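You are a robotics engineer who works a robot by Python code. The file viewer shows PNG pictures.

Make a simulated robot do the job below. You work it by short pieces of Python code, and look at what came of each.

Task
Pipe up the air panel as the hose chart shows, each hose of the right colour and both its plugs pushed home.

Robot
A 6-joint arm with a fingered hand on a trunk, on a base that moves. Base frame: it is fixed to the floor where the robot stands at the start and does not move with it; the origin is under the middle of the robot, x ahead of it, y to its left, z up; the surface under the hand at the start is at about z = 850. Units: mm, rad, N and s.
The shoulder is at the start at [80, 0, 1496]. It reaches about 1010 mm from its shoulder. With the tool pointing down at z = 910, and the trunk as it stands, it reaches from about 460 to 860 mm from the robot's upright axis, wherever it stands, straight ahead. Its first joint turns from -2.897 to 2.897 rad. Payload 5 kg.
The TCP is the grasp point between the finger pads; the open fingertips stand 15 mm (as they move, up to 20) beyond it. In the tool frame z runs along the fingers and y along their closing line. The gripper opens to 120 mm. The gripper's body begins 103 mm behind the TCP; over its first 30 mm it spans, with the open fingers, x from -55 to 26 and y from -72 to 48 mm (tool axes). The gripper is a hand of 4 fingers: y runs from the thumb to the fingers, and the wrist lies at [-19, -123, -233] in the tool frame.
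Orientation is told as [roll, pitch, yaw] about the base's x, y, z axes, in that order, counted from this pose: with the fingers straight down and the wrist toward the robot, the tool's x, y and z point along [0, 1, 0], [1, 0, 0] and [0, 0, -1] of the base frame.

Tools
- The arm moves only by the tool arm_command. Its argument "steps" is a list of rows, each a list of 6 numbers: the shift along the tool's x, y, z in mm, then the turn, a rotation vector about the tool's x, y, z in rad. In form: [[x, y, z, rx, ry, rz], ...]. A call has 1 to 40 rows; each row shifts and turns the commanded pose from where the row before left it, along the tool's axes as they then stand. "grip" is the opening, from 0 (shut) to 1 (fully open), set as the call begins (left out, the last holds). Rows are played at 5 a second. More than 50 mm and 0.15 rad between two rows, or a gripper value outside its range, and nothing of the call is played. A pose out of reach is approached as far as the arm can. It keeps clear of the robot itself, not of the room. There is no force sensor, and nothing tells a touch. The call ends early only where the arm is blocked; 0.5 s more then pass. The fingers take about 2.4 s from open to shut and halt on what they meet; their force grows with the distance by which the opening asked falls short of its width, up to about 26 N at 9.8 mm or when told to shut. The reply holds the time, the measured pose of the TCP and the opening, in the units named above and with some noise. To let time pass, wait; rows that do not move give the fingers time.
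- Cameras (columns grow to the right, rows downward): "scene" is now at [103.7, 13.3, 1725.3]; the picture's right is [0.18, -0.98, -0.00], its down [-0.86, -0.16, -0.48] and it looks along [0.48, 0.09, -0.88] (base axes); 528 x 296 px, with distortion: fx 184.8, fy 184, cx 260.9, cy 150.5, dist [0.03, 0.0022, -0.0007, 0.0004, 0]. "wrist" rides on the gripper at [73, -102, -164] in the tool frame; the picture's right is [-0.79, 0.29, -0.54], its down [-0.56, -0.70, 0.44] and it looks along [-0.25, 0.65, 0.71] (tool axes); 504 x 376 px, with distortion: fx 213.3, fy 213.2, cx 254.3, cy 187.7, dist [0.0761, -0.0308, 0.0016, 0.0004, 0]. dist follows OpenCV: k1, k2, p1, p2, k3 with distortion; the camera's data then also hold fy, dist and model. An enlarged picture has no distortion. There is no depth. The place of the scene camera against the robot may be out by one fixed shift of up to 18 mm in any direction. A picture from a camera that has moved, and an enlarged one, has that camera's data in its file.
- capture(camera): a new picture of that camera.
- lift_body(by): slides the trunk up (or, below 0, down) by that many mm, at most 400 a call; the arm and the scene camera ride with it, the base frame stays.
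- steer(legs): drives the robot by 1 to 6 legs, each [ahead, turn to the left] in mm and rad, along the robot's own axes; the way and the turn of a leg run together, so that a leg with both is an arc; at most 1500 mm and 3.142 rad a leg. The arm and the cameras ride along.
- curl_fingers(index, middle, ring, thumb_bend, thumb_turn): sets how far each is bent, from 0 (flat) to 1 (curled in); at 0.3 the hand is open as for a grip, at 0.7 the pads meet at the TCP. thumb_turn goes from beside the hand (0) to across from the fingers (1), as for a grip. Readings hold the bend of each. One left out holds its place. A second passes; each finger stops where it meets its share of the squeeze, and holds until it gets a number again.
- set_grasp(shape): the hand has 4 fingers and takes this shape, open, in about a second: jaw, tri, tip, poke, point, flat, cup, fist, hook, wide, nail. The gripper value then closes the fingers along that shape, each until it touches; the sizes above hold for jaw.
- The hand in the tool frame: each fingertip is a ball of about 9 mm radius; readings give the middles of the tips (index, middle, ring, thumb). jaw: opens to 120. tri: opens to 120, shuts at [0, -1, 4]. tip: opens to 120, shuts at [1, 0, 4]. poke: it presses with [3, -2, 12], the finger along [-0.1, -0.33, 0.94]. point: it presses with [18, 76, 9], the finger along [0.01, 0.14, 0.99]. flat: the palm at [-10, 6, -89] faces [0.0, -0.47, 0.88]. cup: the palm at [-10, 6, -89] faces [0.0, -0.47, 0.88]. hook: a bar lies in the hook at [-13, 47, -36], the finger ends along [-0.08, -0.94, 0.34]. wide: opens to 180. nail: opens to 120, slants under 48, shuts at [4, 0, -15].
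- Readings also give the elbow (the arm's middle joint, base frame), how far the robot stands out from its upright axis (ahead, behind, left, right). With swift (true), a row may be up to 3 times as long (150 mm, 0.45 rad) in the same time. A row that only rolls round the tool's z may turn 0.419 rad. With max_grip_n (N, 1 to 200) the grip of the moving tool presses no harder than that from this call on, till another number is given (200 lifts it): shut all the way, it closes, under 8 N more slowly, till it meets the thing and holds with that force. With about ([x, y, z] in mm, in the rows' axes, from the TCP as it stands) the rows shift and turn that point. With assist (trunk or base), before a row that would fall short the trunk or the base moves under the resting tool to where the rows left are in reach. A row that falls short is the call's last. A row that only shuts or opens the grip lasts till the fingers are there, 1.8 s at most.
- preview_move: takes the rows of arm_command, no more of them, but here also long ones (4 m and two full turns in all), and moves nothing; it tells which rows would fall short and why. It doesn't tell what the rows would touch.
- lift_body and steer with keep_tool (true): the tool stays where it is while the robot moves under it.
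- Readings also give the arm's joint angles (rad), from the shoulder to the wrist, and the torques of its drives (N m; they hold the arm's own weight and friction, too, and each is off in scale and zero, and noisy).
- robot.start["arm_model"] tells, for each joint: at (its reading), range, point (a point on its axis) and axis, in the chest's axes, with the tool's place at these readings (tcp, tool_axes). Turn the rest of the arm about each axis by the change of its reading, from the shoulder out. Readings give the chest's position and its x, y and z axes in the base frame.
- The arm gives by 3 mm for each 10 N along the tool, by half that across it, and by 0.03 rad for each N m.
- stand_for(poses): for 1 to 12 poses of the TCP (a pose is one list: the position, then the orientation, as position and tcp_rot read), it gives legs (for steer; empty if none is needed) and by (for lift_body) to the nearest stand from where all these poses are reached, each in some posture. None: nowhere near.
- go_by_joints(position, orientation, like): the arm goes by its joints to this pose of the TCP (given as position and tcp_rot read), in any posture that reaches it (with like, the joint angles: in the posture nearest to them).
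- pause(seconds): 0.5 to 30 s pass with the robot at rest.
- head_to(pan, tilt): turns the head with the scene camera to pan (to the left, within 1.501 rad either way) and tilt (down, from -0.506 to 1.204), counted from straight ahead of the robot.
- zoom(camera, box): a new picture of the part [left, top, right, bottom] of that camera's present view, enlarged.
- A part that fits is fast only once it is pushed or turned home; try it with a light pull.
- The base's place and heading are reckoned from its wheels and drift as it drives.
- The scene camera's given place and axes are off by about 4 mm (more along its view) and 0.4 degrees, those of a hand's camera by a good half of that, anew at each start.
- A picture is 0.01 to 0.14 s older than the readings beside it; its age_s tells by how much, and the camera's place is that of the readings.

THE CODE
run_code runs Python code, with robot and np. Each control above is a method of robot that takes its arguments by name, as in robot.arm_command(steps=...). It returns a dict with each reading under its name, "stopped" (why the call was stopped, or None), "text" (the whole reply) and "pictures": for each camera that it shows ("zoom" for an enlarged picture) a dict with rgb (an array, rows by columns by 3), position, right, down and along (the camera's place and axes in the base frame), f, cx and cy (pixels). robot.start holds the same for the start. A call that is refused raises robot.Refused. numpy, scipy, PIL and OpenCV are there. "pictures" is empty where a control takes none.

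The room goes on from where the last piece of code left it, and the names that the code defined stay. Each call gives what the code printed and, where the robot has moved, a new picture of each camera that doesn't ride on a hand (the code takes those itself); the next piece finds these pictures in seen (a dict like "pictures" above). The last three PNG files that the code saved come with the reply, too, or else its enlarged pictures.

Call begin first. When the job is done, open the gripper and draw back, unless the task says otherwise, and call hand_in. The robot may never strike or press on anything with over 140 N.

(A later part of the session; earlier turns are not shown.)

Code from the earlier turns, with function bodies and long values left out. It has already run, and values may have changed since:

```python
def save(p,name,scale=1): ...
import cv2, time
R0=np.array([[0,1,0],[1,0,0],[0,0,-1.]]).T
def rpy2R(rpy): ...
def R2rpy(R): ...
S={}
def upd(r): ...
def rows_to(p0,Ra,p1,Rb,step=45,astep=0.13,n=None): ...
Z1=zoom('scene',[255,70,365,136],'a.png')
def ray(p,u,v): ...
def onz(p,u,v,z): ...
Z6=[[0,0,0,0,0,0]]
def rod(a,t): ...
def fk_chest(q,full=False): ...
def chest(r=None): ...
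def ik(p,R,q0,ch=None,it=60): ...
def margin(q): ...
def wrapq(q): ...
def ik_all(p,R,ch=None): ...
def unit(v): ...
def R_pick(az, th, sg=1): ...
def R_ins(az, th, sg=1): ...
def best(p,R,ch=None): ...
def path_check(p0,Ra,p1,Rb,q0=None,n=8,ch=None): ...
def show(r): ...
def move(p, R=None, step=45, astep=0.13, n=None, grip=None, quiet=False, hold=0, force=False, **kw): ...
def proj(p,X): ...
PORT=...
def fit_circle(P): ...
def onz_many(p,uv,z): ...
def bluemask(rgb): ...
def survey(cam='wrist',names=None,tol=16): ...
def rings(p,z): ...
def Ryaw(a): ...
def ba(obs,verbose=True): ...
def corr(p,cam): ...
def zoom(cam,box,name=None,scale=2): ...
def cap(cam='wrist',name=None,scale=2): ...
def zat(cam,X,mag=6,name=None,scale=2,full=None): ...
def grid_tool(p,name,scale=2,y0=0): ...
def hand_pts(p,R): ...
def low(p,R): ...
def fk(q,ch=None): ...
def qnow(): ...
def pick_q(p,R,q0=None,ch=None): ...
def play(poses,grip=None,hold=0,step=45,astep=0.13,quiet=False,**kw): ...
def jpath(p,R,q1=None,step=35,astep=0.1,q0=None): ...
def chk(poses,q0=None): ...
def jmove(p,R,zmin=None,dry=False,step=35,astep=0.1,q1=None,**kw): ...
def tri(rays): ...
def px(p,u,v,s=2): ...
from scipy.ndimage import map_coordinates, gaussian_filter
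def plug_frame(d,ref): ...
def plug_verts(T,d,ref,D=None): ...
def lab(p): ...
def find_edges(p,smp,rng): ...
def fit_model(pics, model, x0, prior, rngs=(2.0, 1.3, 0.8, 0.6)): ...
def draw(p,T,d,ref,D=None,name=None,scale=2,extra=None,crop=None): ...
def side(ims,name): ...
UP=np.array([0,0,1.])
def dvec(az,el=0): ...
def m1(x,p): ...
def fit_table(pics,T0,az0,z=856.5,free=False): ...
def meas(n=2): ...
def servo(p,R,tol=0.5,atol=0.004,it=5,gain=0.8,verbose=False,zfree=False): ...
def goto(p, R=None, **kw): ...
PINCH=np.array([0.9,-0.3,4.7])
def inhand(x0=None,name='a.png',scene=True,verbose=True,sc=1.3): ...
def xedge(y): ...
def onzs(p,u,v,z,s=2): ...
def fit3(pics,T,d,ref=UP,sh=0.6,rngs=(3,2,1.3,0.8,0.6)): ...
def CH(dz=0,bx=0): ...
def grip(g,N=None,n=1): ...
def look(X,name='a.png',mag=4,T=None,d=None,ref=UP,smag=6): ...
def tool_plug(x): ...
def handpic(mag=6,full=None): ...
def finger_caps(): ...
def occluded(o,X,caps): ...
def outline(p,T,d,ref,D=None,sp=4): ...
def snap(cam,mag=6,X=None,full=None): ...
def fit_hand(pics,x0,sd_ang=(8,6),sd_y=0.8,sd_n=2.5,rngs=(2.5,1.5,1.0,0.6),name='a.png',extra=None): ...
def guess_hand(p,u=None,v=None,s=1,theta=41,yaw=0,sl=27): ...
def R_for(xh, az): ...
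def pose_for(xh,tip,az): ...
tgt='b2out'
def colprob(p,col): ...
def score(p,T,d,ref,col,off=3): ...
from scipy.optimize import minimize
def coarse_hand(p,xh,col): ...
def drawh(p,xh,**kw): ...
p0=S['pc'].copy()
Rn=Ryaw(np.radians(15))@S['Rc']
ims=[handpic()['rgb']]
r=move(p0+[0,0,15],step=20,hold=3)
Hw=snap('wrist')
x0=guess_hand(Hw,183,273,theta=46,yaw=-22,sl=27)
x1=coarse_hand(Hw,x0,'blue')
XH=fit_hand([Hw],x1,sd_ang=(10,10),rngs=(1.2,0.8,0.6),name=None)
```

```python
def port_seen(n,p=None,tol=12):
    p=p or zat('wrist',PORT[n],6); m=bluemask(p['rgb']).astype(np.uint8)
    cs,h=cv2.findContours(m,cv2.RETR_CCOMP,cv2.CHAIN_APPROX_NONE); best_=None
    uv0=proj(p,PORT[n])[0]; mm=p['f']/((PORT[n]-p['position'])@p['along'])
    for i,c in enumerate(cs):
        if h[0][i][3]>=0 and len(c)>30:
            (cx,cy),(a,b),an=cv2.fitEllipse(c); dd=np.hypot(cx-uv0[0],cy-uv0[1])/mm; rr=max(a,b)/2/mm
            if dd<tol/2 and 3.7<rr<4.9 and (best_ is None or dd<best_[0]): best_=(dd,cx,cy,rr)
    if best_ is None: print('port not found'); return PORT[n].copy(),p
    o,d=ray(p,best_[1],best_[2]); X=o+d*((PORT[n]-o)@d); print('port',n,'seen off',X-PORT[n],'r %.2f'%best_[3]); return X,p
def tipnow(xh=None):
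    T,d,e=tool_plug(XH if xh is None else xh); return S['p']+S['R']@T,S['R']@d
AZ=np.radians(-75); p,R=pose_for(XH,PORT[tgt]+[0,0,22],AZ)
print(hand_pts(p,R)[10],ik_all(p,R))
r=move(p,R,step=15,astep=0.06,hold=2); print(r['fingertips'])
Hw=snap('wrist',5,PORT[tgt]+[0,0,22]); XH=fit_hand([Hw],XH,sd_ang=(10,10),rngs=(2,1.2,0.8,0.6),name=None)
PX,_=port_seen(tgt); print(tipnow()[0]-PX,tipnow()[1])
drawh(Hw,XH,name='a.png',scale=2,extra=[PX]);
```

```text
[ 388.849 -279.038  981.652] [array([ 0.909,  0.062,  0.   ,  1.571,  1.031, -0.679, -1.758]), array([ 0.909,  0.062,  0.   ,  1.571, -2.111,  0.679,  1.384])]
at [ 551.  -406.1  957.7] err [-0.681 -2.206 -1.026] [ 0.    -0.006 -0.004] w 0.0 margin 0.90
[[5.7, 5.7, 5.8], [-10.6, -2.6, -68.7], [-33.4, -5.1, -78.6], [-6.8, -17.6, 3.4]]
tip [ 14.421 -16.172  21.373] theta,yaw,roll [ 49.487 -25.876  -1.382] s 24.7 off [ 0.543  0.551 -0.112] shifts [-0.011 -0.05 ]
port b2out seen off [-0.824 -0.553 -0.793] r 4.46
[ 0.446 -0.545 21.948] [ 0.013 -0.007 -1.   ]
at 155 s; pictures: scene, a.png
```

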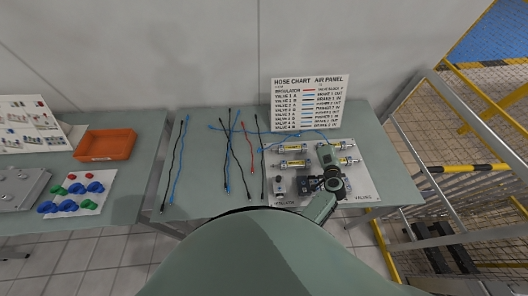

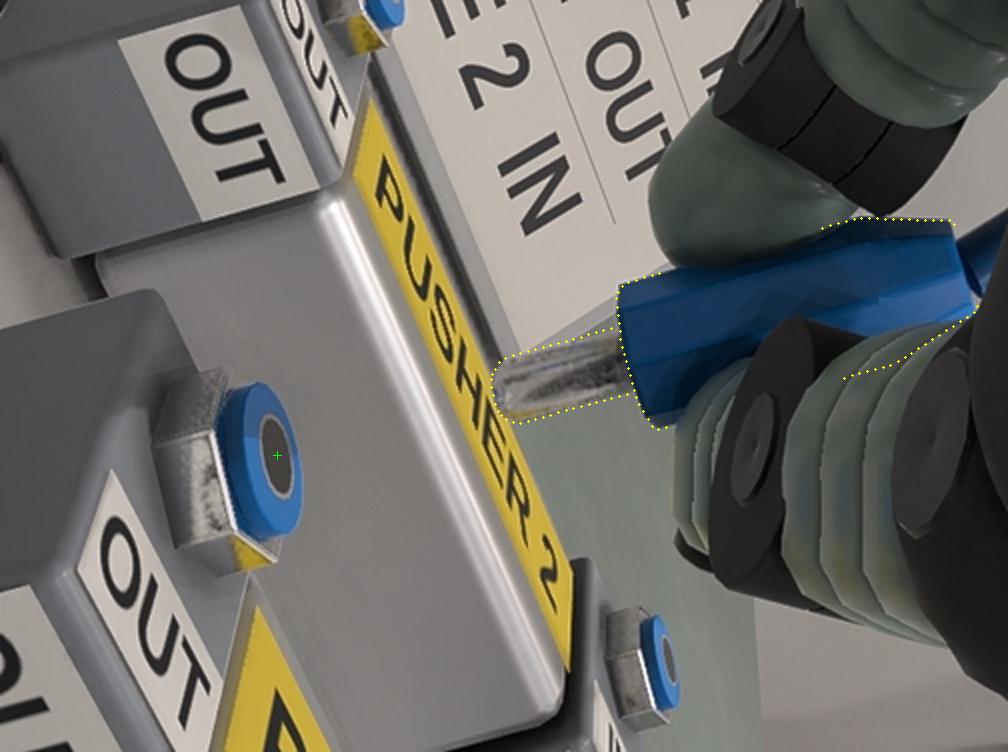

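```python
def tip_to(PX,h,it=3,tol=0.6,step=8):
    for i in range(it):
        e=PX+[0,0,h]-tipnow()[0]
        if np.linalg.norm(e[:2])<tol and abs(e[2])<1.0: break
        move(S['pc']+e*(1 if i==0 else 0.7),step=step,hold=1,quiet=True)
    print('tip rel',tipnow()[0]-PX,'dir',tipnow()[1])
def status(n,PX,fit=True,scale=1.4,w=500,h=400):
    global XH
    Hw=snap('wrist',6,PORT[n]+[0,0,14])
    if fit: XH=fit_hand([Hw],XH,sd_ang=(6,6),rngs=(1.5,1.0,0.6),name=None)
    print('tip rel',tipnow()[0]-PX,'dir',tipnow()[1],'ft',S['r']['fingertips'][0],S['r']['fingertips'][3],'cmd-meas',S['pc']-S['p'])
    return drawh(Hw,XH,scale=scale,extra=[PX],crop=(PX+[0,0,14],w,h))
tip_to(PX,5); PX,_=port_seen(tgt); tip_to(PX,3.5); a=status(tgt,PX)
r=move(S['pc']+[0,0,-7],n=4,hold=2); b=status(tgt,PX,fit=False); side([a,b],'a.png')
```

```text
tip rel [-0.716  0.042  5.454] dir [ 0.012 -0.007 -1.   ]
port not found
tip rel [ 1.56  -0.011  3.561] dir [ 0.012 -0.007 -1.   ]
tip [ 14.957 -17.072  20.785] theta,yaw,roll [ 49.809 -24.272  11.353] s 25.0 off [ 0.82  -0.859 -1.2  ] shifts [0.007 0.057]
tip rel [0.541 0.537 3.242] dir [ 0.04  -0.005 -0.999] ft [5.7, 5.7, 5.8] [-6.8, -17.6, 3.4] cmd-meas [-0.848  0.018  0.145]
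at [ 552.8 -406.1  935.6] err [ 0.648 -1.118  2.355] [-0.002 -0.008 -0.005] w 0.0 margin 1.06
tip rel [ 0.478 -0.609 -1.267] dir [ 0.044 -0.007 -0.999] ft [5.6, 5.6, 6.0] [-8.0, -16.3, 3.4] cmd-meas [-0.648  1.118 -2.355]
at 161 s; pictures: scene, a.png
```

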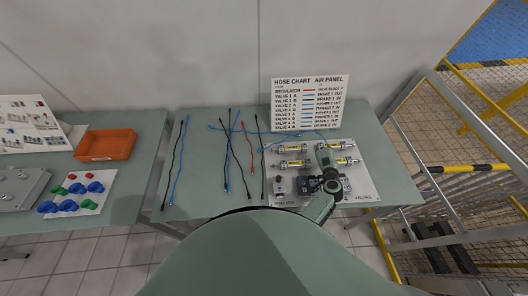

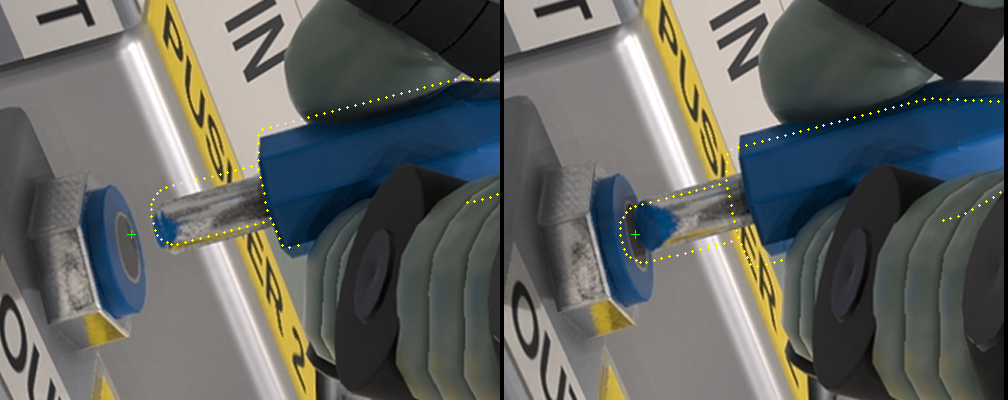

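```python
Hw=snap('wrist',6,PORT[tgt]+[0,0,14]); draw(Hw,None,None,None,name='a.png',scale=4,crop=(PORT[tgt]+[0,0,6],800,600))
print(S['R'].T@(Hw['position']-S['p']), unit(PORT[tgt]-Hw['position']), proj(Hw,PORT[tgt]+[0,0,6]))
```

```text
[  75.258 -100.889 -165.227] [ 0.748 -0.62  -0.238] [[202.747 203.646]]
at 161 s; pictures: a.png
```

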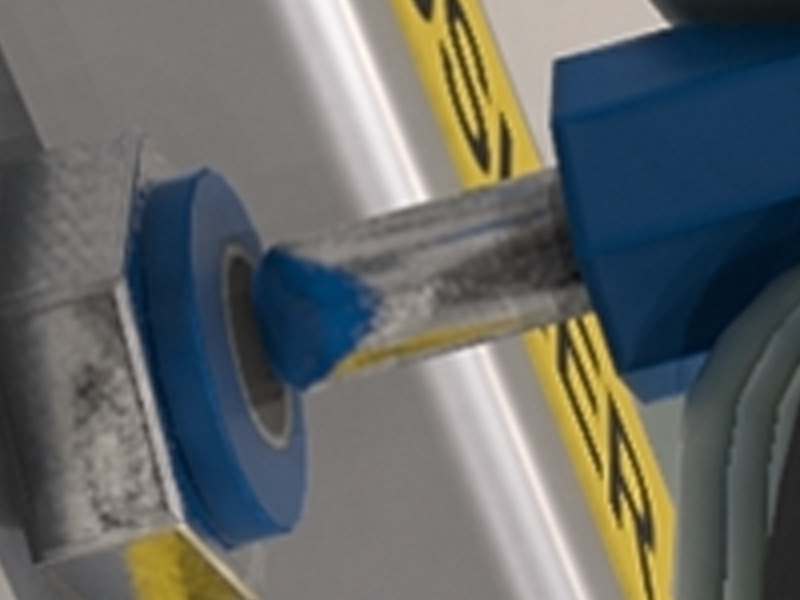

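```python
def lift(by,quiet=False):
    p0=S['p'].copy(); r=upd(robot.lift_body(by=float(by))); S['pc']=S['pc']+[0,0,by]
    if not quiet or r['stopped']: print('lift',by,'moved',S['p']-p0,'t',r['time'],'chest',r['chest position'],r['fingertips'][0],r['fingertips'][3],r['stopped'])
    return r
lift(4); lift(3); lift(-2)
r=upd(robot.arm_command(steps=Z6)); print(S['p'],S['pc'],r['chest position'])
Hw=snap('wrist',6,PORT[tgt]+[0,0,14]); draw(Hw,None,None,None,name='a.png',scale=4,crop=(PORT[tgt]+[0,0,6],800,500));
```

```text
lift 4 moved [ 0.5 -0.6  1.7] t 161.2 chest [-0.6, -0.8, 1500.1] [5.6, 5.6, 6.0] [-8.0, -16.3, 3.4] None
lift 3 moved [0.4 1.  2.2] t 162.0 chest [-0.8, -0.4, 1503.1] [5.6, 5.6, 6.0] [-8.0, -16.3, 3.4] None
lift -2 moved [ 0.   0.8 -2.8] t 162.8 chest [-0.6, -0.4, 1503.0] [5.6, 5.6, 6.0] [-8.0, -16.3, 3.4] None
[ 553.6 -405.   936.7] [ 552.152 -404.982  938.245] [-0.6, -0.4, 1503.0]
at 164 s; pictures: scene, a.png
```

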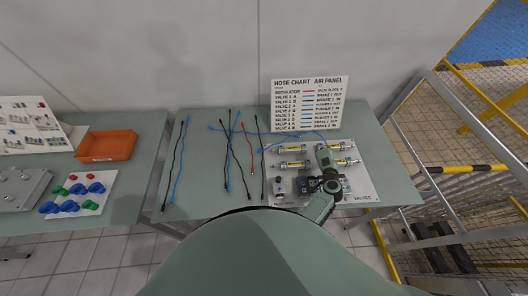

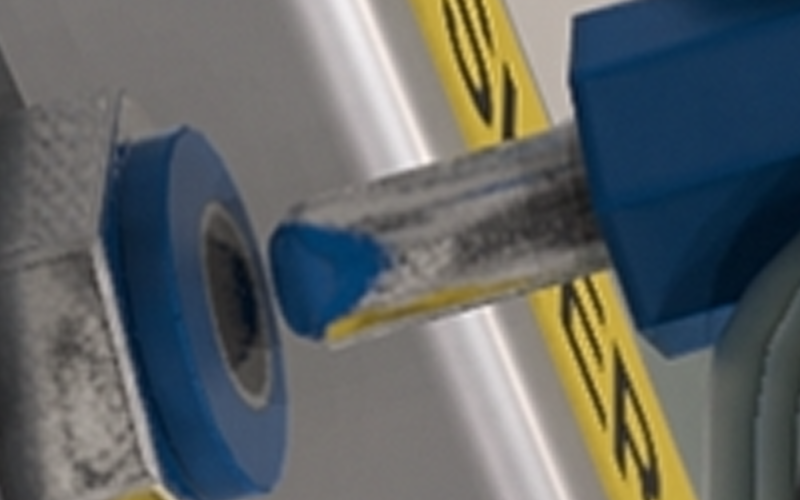

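```python
def ring_fit(p,n,X0=None):
    # fit the grey rim (r 4.25) and the outer edge of the port by edges; returns the centre on the surveyed depth
    X0=PORT[n] if X0 is None else X0; c=colprob(p,'blue'); an=np.radians(np.arange(0,360,6)); U=np.c_[np.cos(an),np.sin(an),0*an]
    a=p['rgb'].astype(float); bl=gaussian_filter((a[...,2]-a[...,0])/(a[...,2]+12),0.6)
    v=unit(X0-p['position']); lat=unit(np.cross(v,UP)); up=np.cross(lat,v)
    def smp(X,r):
        uv=proj(p,X+U*r); return map_coordinates(bl,[uv[:,1],uv[:,0]],order=1,mode='nearest')
    far=(U@v)>0.2
    def f(w):
        X=X0+lat*w[0]+up*w[1]
        return -((smp(X,4.9)-smp(X,3.6)).mean()+0.5*(smp(X,6.6)-smp(X,8.0))[(U@v)>-0.1].mean())
    g=min([(f((a_,b_)),(a_,b_)) for a_ in np.arange(-4,4.1,.5) for b_ in np.arange(-4,4.1,.3)])
    r=minimize(f,g[1],method='Nelder-Mead',options=dict(initial_simplex=np.array(g[1])+np.array([[0,0],[.3,0],[0,.2]]),xatol=.02,fatol=1e-4))
    print('ring',n,'lat,up',r.x,'score %.2f'%-r.fun); return X0+lat*r.x[0]+up*r.x[1]
def view_axes(p,X):
    v=unit(X-p['position']); lat=unit(np.cross(v,UP)); return unit([v[0],v[1],0]),lat,np.cross(lat,v)
PX=ring_fit(Hw,tgt); fw,lat,upv=view_axes(Hw,PX); print(PX-PORT[tgt],fw,lat,proj(Hw,[PX,PX+lat,PX+UP]))
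p_goal=S['p']-fw*2.6+lat*0.3
for i in range(4):
    e=p_goal+[0,0,1]-S['p']; print(e)
    if np.linalg.norm(e[:2])<0.6 and i>0: break
    move(S['pc']+e*0.8,hold=1,quiet=True)
Hw=snap('wrist',6,PORT[tgt]+[0,0,14]); a=draw(Hw,None,None,None,scale=2.5,crop=(PORT[tgt]+[0,0,8],500,350),extra=[ring_fit(Hw,tgt)])
r=move(S['pc']+[0,0,-6],n=3,hold=2); print(S['p']-p_goal,r['fingertips'])
Hw=snap('wrist',6,PORT[tgt]+[0,0,14]); b=draw(Hw,None,None,None,scale=2.5,crop=(PORT[tgt]+[0,0,8],500,350)); side([a,b],'a.png')
```

```text
ring b2out lat,up [ 0.269 -0.846] score 0.29
[-0.333 -0.074 -0.82 ] [ 0.771 -0.637  0.   ] [-0.637 -0.771  0.   ] [[161.717 217.314]
 [163.176 223.703]
 [167.785 215.622]]
[-2.196  1.425  1.   ]
[-0.496  1.725 -0.7  ]
[ 0.304 -1.375 -1.   ]
[ 0.304  0.925 -0.3  ]
ring b2out lat,up [ 1.002 -0.726] score 0.31
at [ 550.6 -403.3  931.2] err [ 0.114 -0.477 -0.245] [-0.001 -0.004 -0.004] w 0.0 margin 1.09
[-0.804  0.275 -5.5  ] [[5.6, 5.6, 6.0], [-10.6, -2.6, -68.7], [-33.4, -5.1, -78.6], [-8.2, -16.9, 2.2]]
at 170 s; pictures: scene, a.png
```

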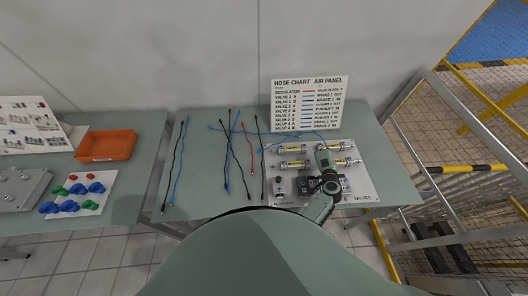

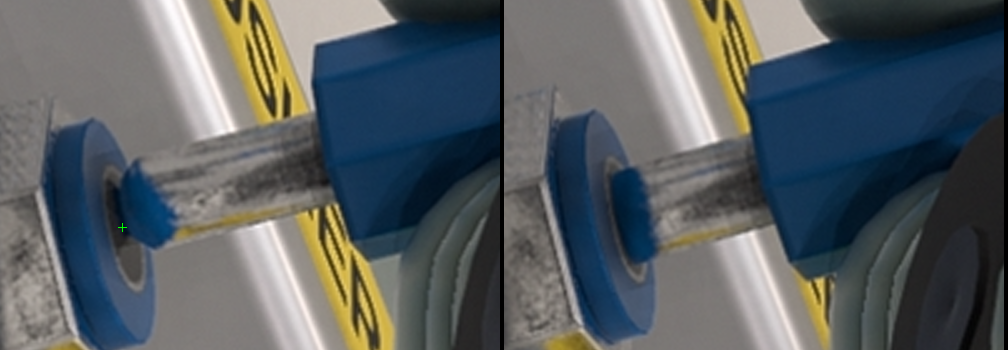

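```python
def portpic(n,scale=2.5,w=330,h=330,mag=6,hh=10):
    Hw=snap('wrist',mag,PORT[n]+[0,0,14]); return draw(Hw,None,None,None,scale=scale,crop=(PORT[n]+[0,0,hh],w,h))
ims=[]
for dz in (5,4,3):
    r=move(S['pc']+[0,0,-dz],n=3,hold=2); print(r['fingertips'][0],r['fingertips'][3],r['joint torques']); ims.append(portpic(tgt,1.6,hh=12))
side(ims,'a.png')
```

```text
at [ 550.5 -404.6  929.5] err [ 0.014 -1.777  3.055] [-0.003 -0.006 -0.006] w 0.0 margin 1.07
[5.6, 5.6, 6.0] [-7.8, -16.3, 3.9] [-0.41, 10.67, -0.36, 7.88, 0.43, 0.13, 0.28]
at [ 550.1 -403.8  926.3] err [-0.386 -0.977  3.855] [-0.006 -0.007 -0.007] w 0.0 margin 1.05
[3.0, 7.4, 4.9] [-8.8, -15.4, 3.4] [-0.49, 8.65, -0.39, 5.07, 0.26, -0.13, 0.2]
at [ 551.6 -402.3  925.8] err [1.114 0.523 6.355] [-0.004 -0.006 -0.006] w 0.0 margin 1.03
[3.1, 6.8, 6.1] [-8.8, -15.4, 3.4] [-0.55, 7.31, -0.03, 4.21, -0.17, -0.49, 0.28]
at 174 s; pictures: scene, a.png
```

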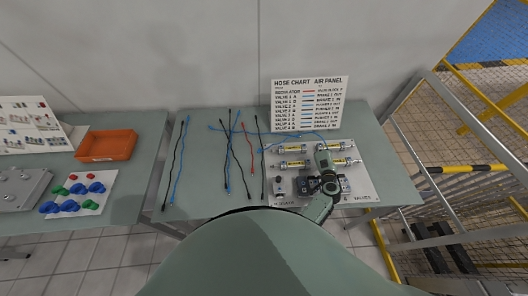

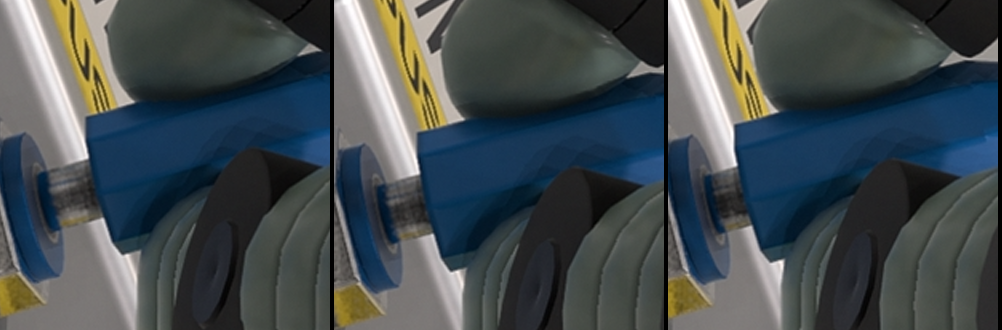

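```python
def push(dz,n=3,hold=2,**kw):
    rows=rows_to(S['pc'],S['Rc'],S['pc']+[0,0,-dz],S['Rc'],n=n)+Z6*hold
    r=upd(robot.arm_command(steps=rows,**kw)); S['pc']=S['pc']+[0,0,-dz]
    print('p',S['p'],'lag',S['p']-S['pc'],r['fingertips'][0],r['fingertips'][3],'tq',r['joint torques'][1],r['joint torques'][3],r['stopped'] or '')
    if r['stopped']: print(r['text']); S['pc']=S['p'].copy(); S['Rc']=S['R'].copy()
    return r
ims=[]
for dz in (3,3,3):
    r=push(dz); ims.append(portpic(tgt,1.6,hh=12))
    if r['stopped']: break
side(ims,'a.png')
```

```text
p [ 552.  -402.8  921. ] lag [1.514 0.023 4.555] [2.1, 6.4, 4.8] [-10.0, -16.3, 2.6] tq 8.13 4.19 
p [ 551.1 -403.3  919.3] lag [ 0.614 -0.477  5.855] [3.7, 7.6, 6.1] [-8.4, -15.9, 3.4] tq 6.79 3.45 
p [ 551.7 -402.1  917.8] lag [1.214 0.723 7.355] [3.7, 7.6, 6.1] [-10.3, -14.6, 3.5] tq 5.88 2.08
at 177 s; pictures: scene, a.png
```

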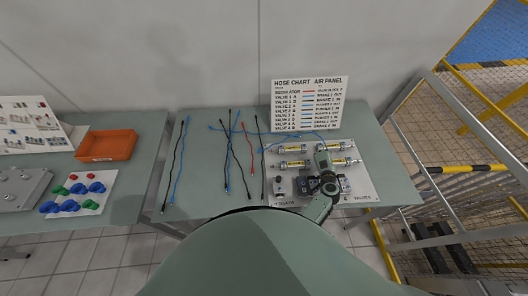

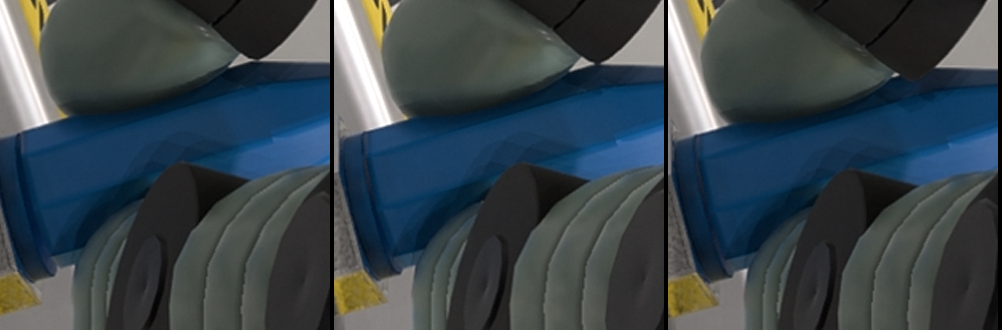

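```python
ims=[]
push(-8); push(-5); ims.append(portpic(tgt,1.6,hh=8))
grip(0.27,None,1); ims.append(portpic(tgt,1.6,hh=8))
back=-S['Rc'][:,2]; print(back)
r=move(S['pc']+back*45+[0,0,10],step=15,hold=2)
ims.append(draw(zat('wrist',PORT[tgt]+[0,0,15],6),None,None,None,scale=1.2,crop=(PORT[tgt]+[0,0,15],340,330)))
side(ims,'a.png'); zat('scene',[600,-250,950],2.5,'c.png',1.5);
```

```text
p [ 550.9 -402.1  920. ] lag [0.414 0.723 1.555] [3.1, 5.8, 5.8] [-9.7, -14.8, 2.5] tq 12.18 7.6 
p [ 551.2 -402.4  921.9] lag [ 0.714  0.423 -1.545] [3.3, 4.8, 4.5] [-9.6, -16.9, 2.4] tq 17.68 12.25 
grip 0.27 w 33.1 [1.2, 26.1, 5.1] [-1.0, -28.8, 4.3]
[-0.492  0.548  0.677]
at [ 529.5 -378.6  962.8] err [ 1.138 -0.44  -1.096] [ 0.004  0.001 -0.004] w 32.3 margin 0.90
at 184 s; pictures: scene, a.png, c.png
```

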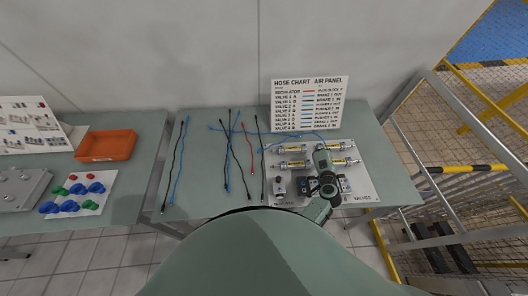

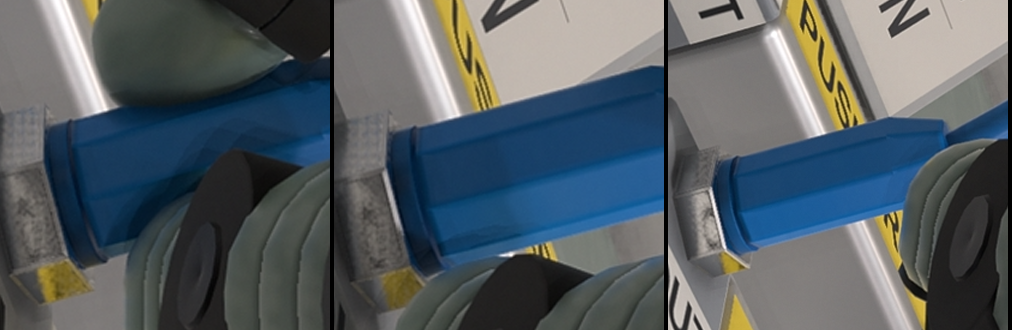

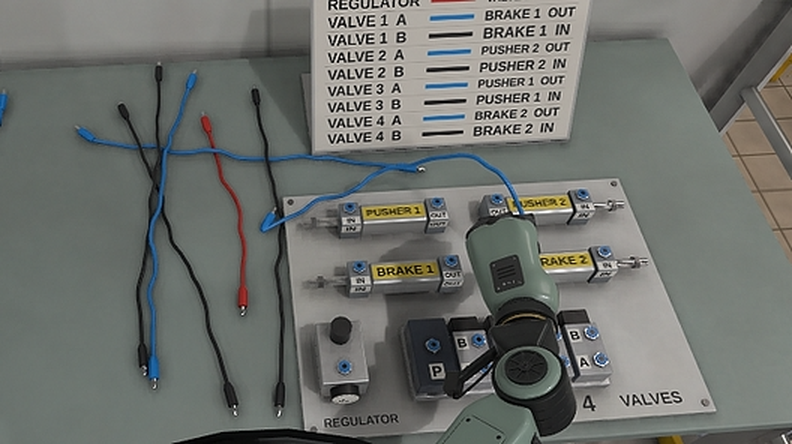

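```python
r=move(S['pc']+back*50+[0,0,40],step=30)
r=jmove([560,-90,1020],R0)
Sa=zat('scene',[620,-250,950],3,'c.png',1.5)
X0=np.array([675,-85,860.])
Wa=zat('wrist',X0,4)
r=jmove([660,20,980],R_pick(np.radians(60),np.radians(10)))
Wb=zat('wrist',X0,4); side([Wa['rgb'],Wb['rgb']],'a.png'); cap('wrist','b.png',1.5);
```

```text
at [ 506.  -352.2 1036.6] err [ 2.221 -1.444 -1.13 ] [ 0.004  0.001 -0.004] w 32.2 margin 0.60
jpath n 10 low 1007 tcp box [ 522. -320. 1020.] [ 564.  -90. 1033.] hand xmax 600 margin 0.48
at [ 562.5  -93.3 1021.1] err [ 2.5 -3.3  1.1] [ 0.     0.002 -0.01 ] w 32.2 q [0.304, 0.077, 0.0, 2.073, 0.176, -1.525, -0.246]
jpath n 6 low 967 tcp box [577. -75. 980.] [ 660.   20. 1011.] hand xmax 696 margin 0.51
at [662.4  19.7 980.6] err [ 2.4 -0.3  0.6] [-0.     0.005 -0.003] w 32.2 q [-0.066, 0.202, 0.0, 1.765, -0.23, -1.346, 0.632]
at 189 s; pictures: scene, c.png, a.png, b.png
```

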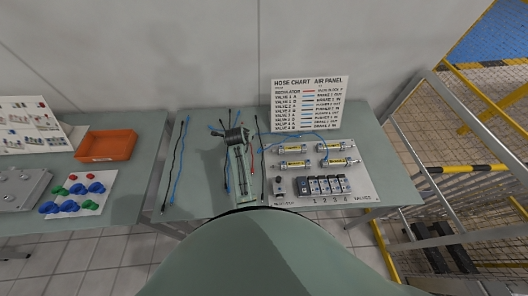

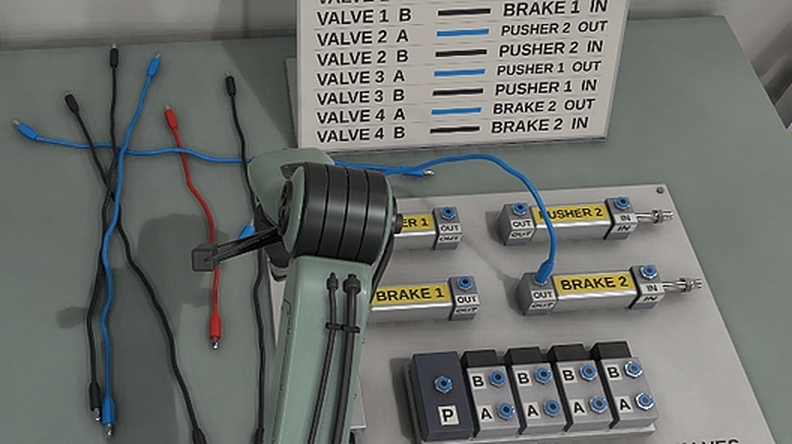

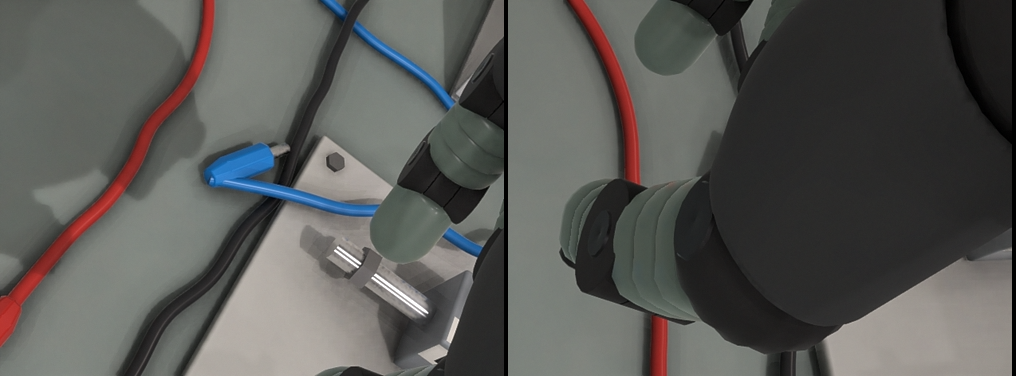

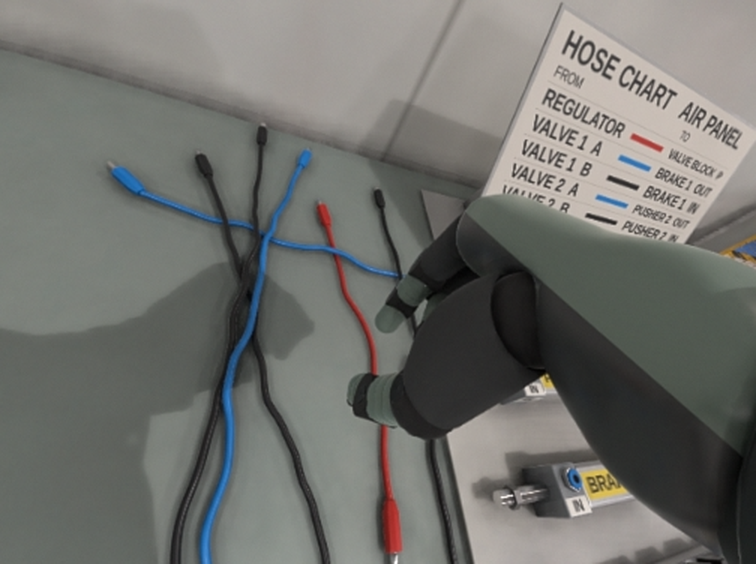

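```python
r=jmove([720,-80,985],R_pick(np.radians(130),np.radians(0)))
Wb=zat('wrist',X0,4); side([draw(Wa,None,None,None,scale=1.3,crop=(X0,500,480)),draw(Wb,None,None,None,scale=1.3,crop=(X0,500,480))],'a.png'); save(Wb,'b.png',1.5)
```

```text
jpath n 13 low 967 tcp box [663. -80. 981.] [720.  16. 985.] hand xmax 783 margin 0.55
at [723.9 -80.9 985.3] err [ 3.9 -0.9  0.3] [ 0.005  0.003 -0.002] w 32.2 q [0.304, 0.559, 0.0, 1.243, 0.541, -1.438, -0.97]
at 192 s; pictures: scene, a.png, b.png
```

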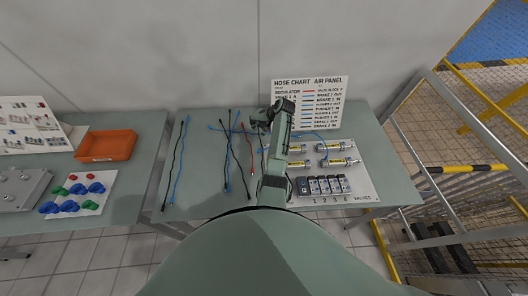

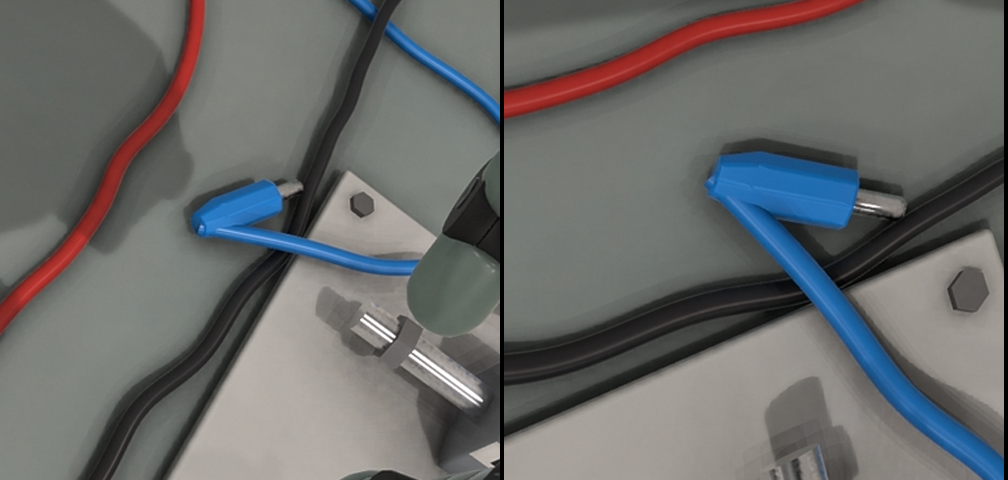

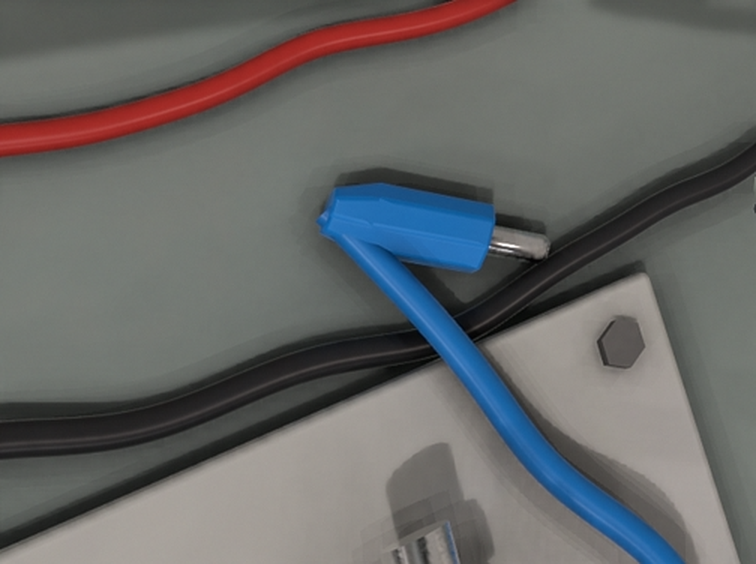

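```python
def crop0(p,X,scale,w,h):
    u=(proj(p,X)[0]+.5)*scale; H,Wd=[int(round(s*scale)) for s in p['rgb'].shape[:2]]
    return int(np.clip(u[0]-w/2,0,max(0,Wd-w))),int(np.clip(u[1]-h/2,0,max(0,H-h)))
ca=crop0(Wa,X0,1.3,500,480)
A=lambda u,v: px(Wa,u+ca[0],v+ca[1],1.3); B=lambda u,v: px(Wb,u,v,1.5)
T,e=tri([A(301,185),B(549,247)]); Q,e2=tri([A(201,230),B(326,214)]); print(T,e,Q,e2,np.linalg.norm(T-Q))
print('panel corner',tri([A(346,171),B(645,272)]),'bolt',tri([A(362,204),B(622,343)]))
def curve3(pa,pb):
    # rays along the same hose in two views -> 3D points for the rays of pa
    out=[]
    pbd=[]
    for (o,d),(o2,d2) in zip(pb[:-1],pb[1:]):
        for t in np.linspace(0,1,30,endpoint=False): pbd.append((o,unit(d*(1-t)+d2*t)))
    for ra in pa:
        c=min([tri([ra,rb]) for rb in pbd],key=lambda z:z[1][0]); out.append(c)
    return out
for c in curve3([B(370,265),B(420,310),B(470,370),B(520,432),B(580,495),B(660,548)],[A(*u) for u in [(203,229),(240,233),(290,243),(330,255),(370,266),(412,268)]]): print(c)
Tp,dp,ims=fit3([Wa,Wb],T,unit(T-Q)); side(ims,'a.png')
```

```text
[712.42  -93.569 853.183] [0.5, 0.5] [672.046 -68.622 853.657] [0.79, 0.79] 47.4626338457097
panel corner (array([ 731.668, -107.746,  851.283]), [0.35, 0.35]) bolt (array([ 719.492, -118.243,  854.957]), [0.11, 0.11])
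(array([675.915, -80.937, 858.547]), [0.04, 0.04])
(array([682.578, -93.101, 856.412]), [0.02, 0.02])
(array([ 687.364, -107.955,  857.789]), [0.02, 0.02])
(array([ 691.939, -123.103,  859.109]), [0.09, 0.09])
(array([ 696.749, -138.364,  864.979]), [0.01, 0.01])
(array([ 721.549, -158.55 ,  833.205]), [3.91, 3.91])
T [710.359 -93.09  854.749] az,el,roll [-34.01   -0.617  -1.872] shifts [-0.35   0.094 -0.254  0.343 -0.092  0.26 ]
at 192 s; pictures: a.png
```

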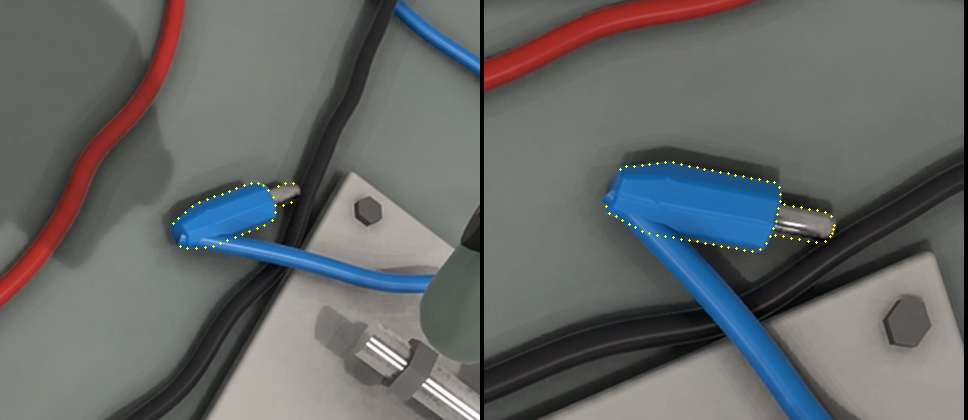

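```python
grip(0.18,12,0)
r=jmove([560,250,930],R_pick(np.radians(90),0))
for t in (0,25,33,40):
    R=R_pick(np.radians(90),np.radians(t))
    move([560,250,880],R,quiet=True); move([560,250,871],R,step=5,hold=1,quiet=True); out=[]
    for i in range(12):
        r=move(S['pc']+[0,0,-1.5],hold=1,quiet=True); ft=np.array(r['fingertips']); w=S['p']+ft@S['R'].T
        out.append('%.1f/%.1f(%.1f,%.1f)'%(S['pc'][2],S['p'][2],w[0,2],w[3,2]))
        if S['p'][2]-S['pc'][2]>3.5: break
    print(t,' '.join(out),ft.tolist())
    if t==40: zat('scene',S['p'],6,'a.png',1.5)
    move([560,250,880],R,quiet=True)
```

```text
grip 0.18 w 20.7 [1.3, 17.1, 4.8] [-0.1, -19.9, 2.7]
jpath n 11 low 917 tcp box [560. -47. 930.] [713. 250. 974.] hand xmax 779 margin 0.57
at [564.7 246.9 928.6] err [ 4.7 -3.1 -1.4] [ 0.003 -0.    -0.007] w 18.7 q [-0.564, 0.131, 0.0, 1.721, -0.342, -1.302, 0.569]
0 869.5/870.3(865.1,866.8) 868.0/869.6(864.4,866.1) 866.5/866.4(861.2,862.9) 865.0/866.1(860.9,862.6) 863.5/865.2(860.5,861.7) 862.0/865.7(861.1,861.1) [[0.8, 19.8, 4.7], [-11.5, -4.5, -55.7], [-32.9, -9.5, -64.8], [0.1, -19.9, 4.5]]
25 869.5/868.5(863.9,864.9) 868.0/868.4(863.8,864.8) 866.5/866.8(862.2,863.7) 865.0/867.3(862.7,864.9) 863.5/865.9(861.3,862.9) 862.0/867.2(862.6,864.2) [[0.9, 18.5, 5.5], [-11.5, -4.5, -55.7], [-32.9, -9.5, -64.8], [-0.2, -21.4, 3.3]]
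33 869.5/868.9(864.8,865.5) 868.0/868.5(864.4,865.1) 866.5/868.0(863.9,864.6) 865.0/865.9(861.8,863.6) 863.5/864.5(860.4,862.2) 862.0/864.5(860.3,862.3) 860.5/866.3(862.1,863.2) [[0.9, 18.5, 5.5], [-11.5, -4.5, -55.7], [-32.9, -9.5, -64.8], [0.7, -21.5, 4.2]]
40 869.5/869.9(866.4,868.1) 868.0/868.6(865.1,866.8) 866.5/866.0(862.5,864.2) 865.0/865.7(862.2,863.4) 863.5/865.2(861.7,862.9) 862.0/865.1(861.6,863.9) 860.5/866.0(862.4,863.1) [[0.9, 18.5, 5.5], [-11.5, -4.5, -55.7], [-32.9, -9.5, -64.8], [0.6, -20.5, 4.2]]
at 220 s; pictures: scene, a.png
```

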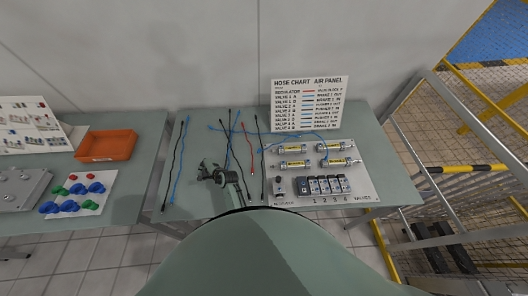

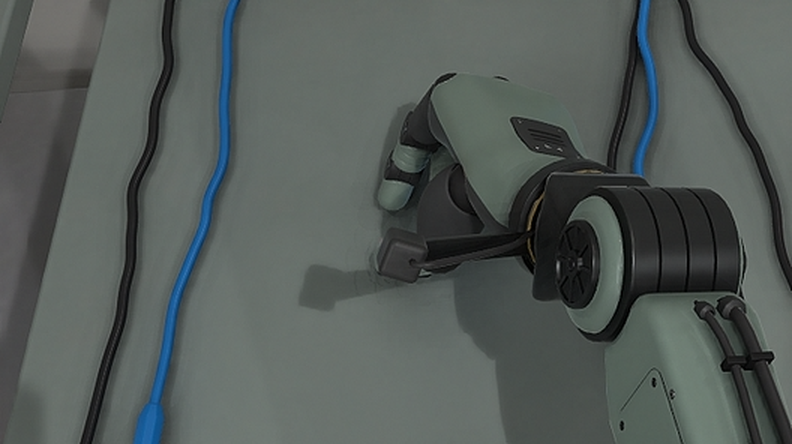

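```python
r=move([560,250,960],R0,quiet=True)
r=jmove([620,-190,1010],R0,zmin=960)
X1=np.array([695,-140,868.])
Wa=zat('wrist',X1,3.5)
r=jmove([740,-200,1000],R_pick(np.radians(115),0))
Wb=zat('wrist',X1,3.5); side([Wa['rgb'],Wb['rgb']],'a.png')
```

```text
jpath n 13 low 960 tcp box [ 577. -190.  973.] [ 638.  218. 1010.] hand xmax 683 margin 0.55
at [ 622.9 -194.1 1008.9] err [ 2.9 -4.1 -1.1] [ 0.003 -0.003 -0.004] w 21.5 q [0.469, 0.279, 0.0, 1.763, 0.281, -1.452, -0.412]
jpath n 5 low 987 tcp box [ 649. -200. 1000.] [ 740. -194. 1003.] hand xmax 797 margin 0.57
at [ 742.9 -200.3  998.1] err [ 2.9 -0.3 -1.9] [-0.001 -0.    -0.001] w 21.5 q [0.447, 0.661, 0.0, 1.098, 0.496, -1.346, -0.894]
at 226 s; pictures: scene, a.png
```

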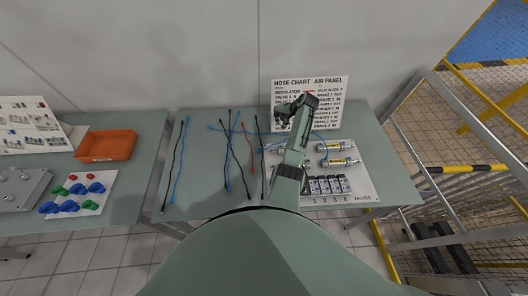

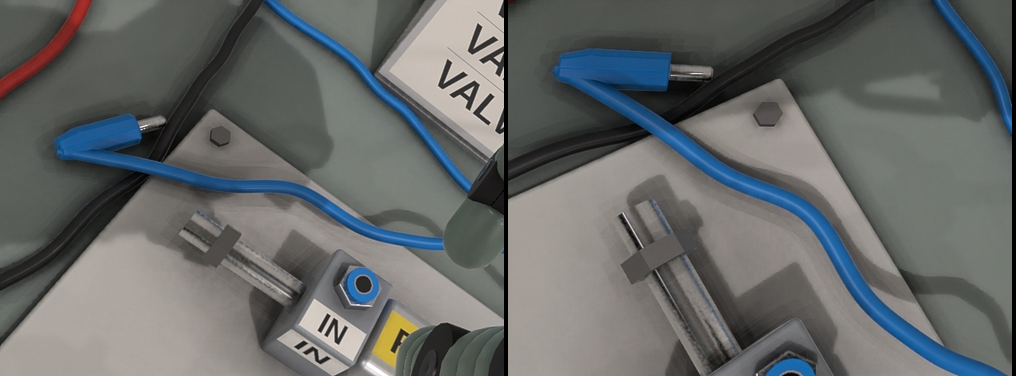

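```python
A=lambda u,v: px(Wa,u,v,1); B=lambda u,v: px(Wb,u-508,v,1)
cv_=curve3([B(700,155),B(750,186),B(803,211),B(835,255),B(865,298),B(920,340)],[A(*u) for u in [(65,152),(150,170),(200,183),(240,187),(285,187),(320,200),(360,226),(400,241),(440,244)]])
for c in cv_: print(c)
print('rod tip',tri([A(190,226),B(628,208)]),'nut',tri([A(221,246),B(651,258)]),'bolt',tri([A(219,135),B(767,114)]),'port',tri([A(362,286),B(791,378)]))
print('chart foot',onzs(Wa,378,80,852,1))
Zc=zoom('scene',[255,70,365,136]); 
for nm,(u,v) in dict(bl=(183,553),br=(800,520)).items(): print(nm,onzs(corr(Z1,'scene'),u,v,852))
side([Z1['rgb'],Zc['rgb']],'a.png')
```

```text
(array([ 689.308, -118.17 ,  857.616]), [0.11, 0.11])
(array([ 693.106, -138.751,  871.692]), [0.02, 0.02])
(array([ 700.18 , -156.531,  879.041]), [0.0, 0.0])
(array([ 698.248, -175.124,  886.967]), [0.01, 0.01])
(array([ 697.689, -192.355,  888.82 ]), [0.07, 0.07])
(array([ 703.821, -214.377,  889.991]), [0.05, 0.05])
rod tip (array([ 659.443, -127.052,  881.832]), [0.74, 0.74]) nut (array([ 657.793, -142.684,  882.362]), [0.58, 0.58]) bolt (array([ 714.844, -116.806,  860.351]), [0.73, 0.73]) port (array([ 665.491, -196.836,  902.183]), [0.88, 0.88])
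chart foot [ 807.97  -170.405  852.   ]
bl [ 808.997 -169.718  852.   ]
br [ 778.858 -598.653  852.   ]
at 226 s; pictures: a.png
```

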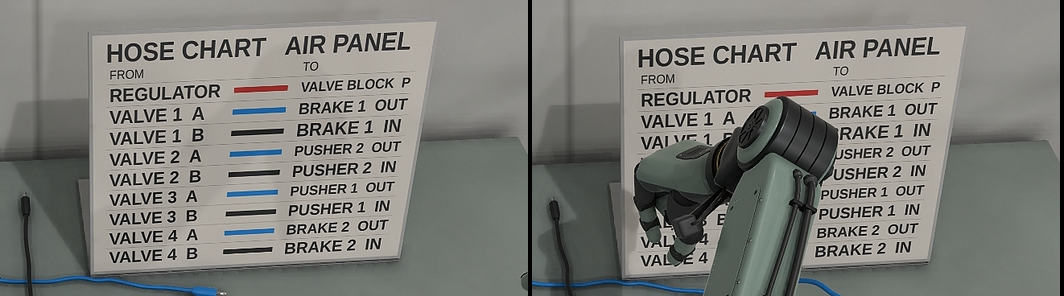

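```python
Gh=np.array([704.5,-157,873.5]); Rh=R_pick(np.radians(98),0); Pg=Gh-Rh@PINCH
r=move(Pg+[0,0,45],Rh,step=25,hold=1); servo(Pg+[0,0,45],Rh,tol=1.2,atol=.02,it=1)
a=draw(zat('wrist',Gh,4),None,None,None,scale=1,extra=[Gh])
goto(Pg+[0,0,12],Rh,step=12,hold=1)
b=draw(zat('wrist',Gh,4),None,None,None,scale=1,extra=[Gh]); side([a,b],'a.png'); draw(zat('scene',Gh,6),None,None,None,scale=1.5,extra=[Gh],name='b.png');
```

```text
at [ 708.  -158.3  920.7] err [ 3.078 -0.451 -2.5  ] [ 0.003 -0.002 -0.005] w 21.5 margin 0.67
servo left [-0.578  0.351  0.2  ] [-0.002  0.002  0.001] its 0
at [ 706.7 -159.6  890.1] err [ 4.817 -2.461 -2.3  ] [ 0.002 -0.002 -0.005] w 21.5 margin 0.85
at 229 s; pictures: scene, a.png, b.png
```

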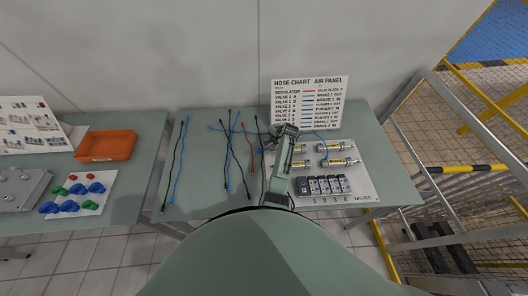

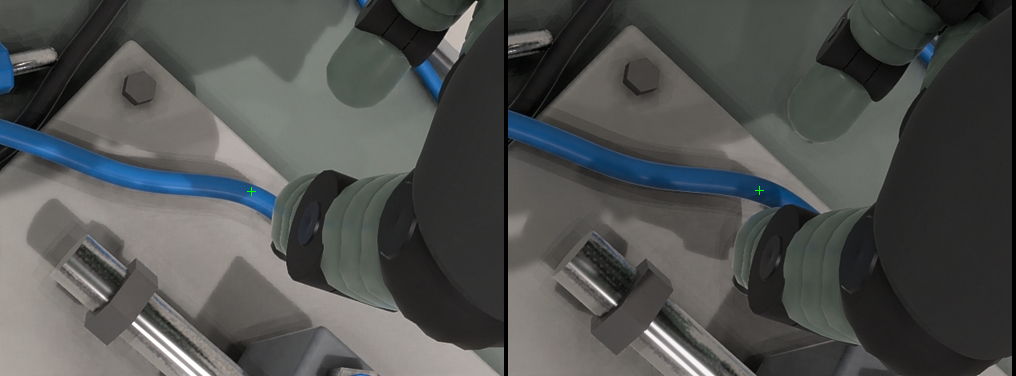

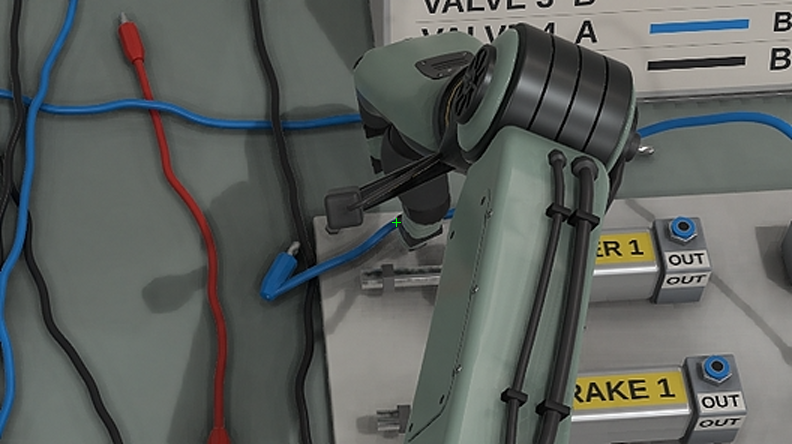

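```python
goto(Pg+[0,0,-1],Rh,step=7,hold=1); grip(0,10,2)
r=move(S['pc']+[0,0,35],step=12); r=move(S['pc']+[-30,0,40],step=15,hold=3); print(r['fingertips'])
Xs=S['p']+[-10,75,-50]
Wa=zat('wrist',Xs,2.5); Sa=zat('scene',Xs,6); side([Wa['rgb'],Sa['rgb']],'a.png')
```

```text
at [ 703.8 -158.9  880. ] err [ 3.695 -3.512  0.5  ] [-0.002 -0.004 -0.006] w 21.5 margin 0.94
grip 0 w 0.0 [3.5, 7.6, 6.3] [0.4, -11.3, 5.3]
at [ 704.  -156.   915.6] err [ 3.895 -0.612  1.1  ] [-0.002 -0.004 -0.006] w 0.0 margin 0.87
at [ 672.3 -157.8  954.6] err [ 2.195 -2.412  0.1  ] [-0.002 -0.004 -0.006] w 0.0 margin 0.72
[[3.5, 7.6, 6.3], [-11.4, -2.1, -70.3], [-32.4, -5.3, -76.4], [0.4, -11.3, 5.3]]
at 236 s; pictures: scene, a.png
```

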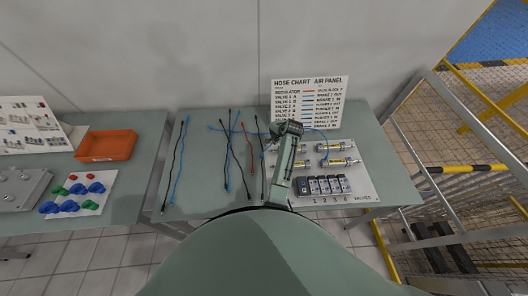

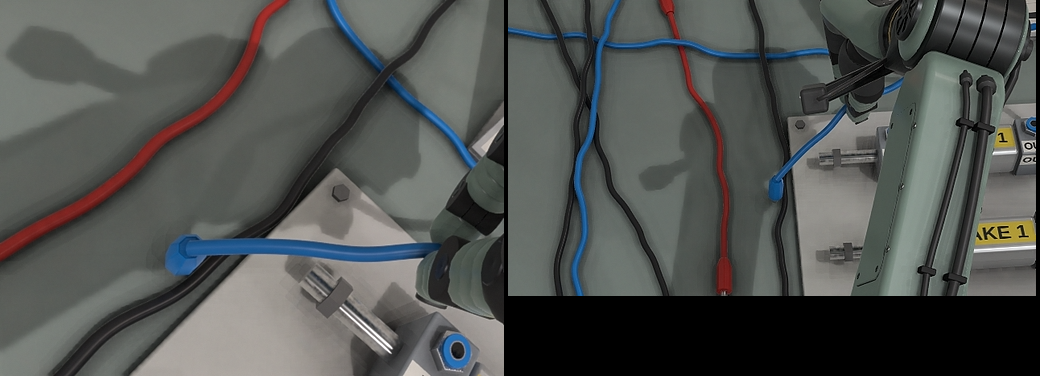

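```python
print(tri([px(Wa,190,246,1),px(Sa,270,180,1)]), 'tip',tri([px(Wa,176,264,1),px(Sa,267,201,1)]))
print('red',[onzs(Sa,u-508,v,853,1).round() for u,v in [(717,130),(724,180),(726,230),(724,262),(725,293)]])
print('k3',[onzs(Sa,u-508,v,853,1).round() for u,v in [(600,165),(628,210),(652,250),(665,293)]])
print('k4',[onzs(Sa,u-508,v,853,1).round() for u,v in [(783,140),(780,200),(778,240),(785,293)]])
```

```text
(array([633.69 , -83.047, 895.758]), [1.27, 1.27]) tip (array([639.058, -81.16 , 849.819]), [1.27, 1.27])
red [array([724., -37., 853.]), array([666., -37., 853.]), array([612., -33., 853.]), array([579., -27., 853.]), array([548., -24., 853.])]
k3 [array([699.,  79., 853.]), array([646.,  55., 853.]), array([601.,  37., 853.]), array([556.,  29., 853.])]
k4 [array([704., -99., 853.]), array([637., -87., 853.]), array([595., -79., 853.]), array([541., -77., 853.])]
at 236 s; pictures: none, as the robot has not moved
```

```python
r=move(S['pc']+[0,0,25],step=12)
r=move([628,-68,982],R_pick(np.radians(75),0),step=12,astep=0.05,hold=6); print(r['fingertips'])
Xs=np.array([625,15,900.])
Wa=zat('wrist',Xs,2.5); Sa=zat('scene',Xs,6); side([Wa['rgb'],Sa['rgb']],'a.png')
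```

```text
at [ 674.6 -157.5  977.5] err [ 4.495 -2.112 -2.   ] [-0.002 -0.004 -0.006] w 0.0 margin 0.66
at [631.1 -68.9 982.5] err [ 3.1 -0.9  0.5] [ 0.001 -0.002 -0.003] w 0.0 margin 0.65
[[3.5, 7.6, 6.3], [-11.4, -2.1, -70.3], [-32.4, -5.3, -76.4], [0.4, -11.3, 5.3]]
at 240 s; pictures: scene, a.png
```

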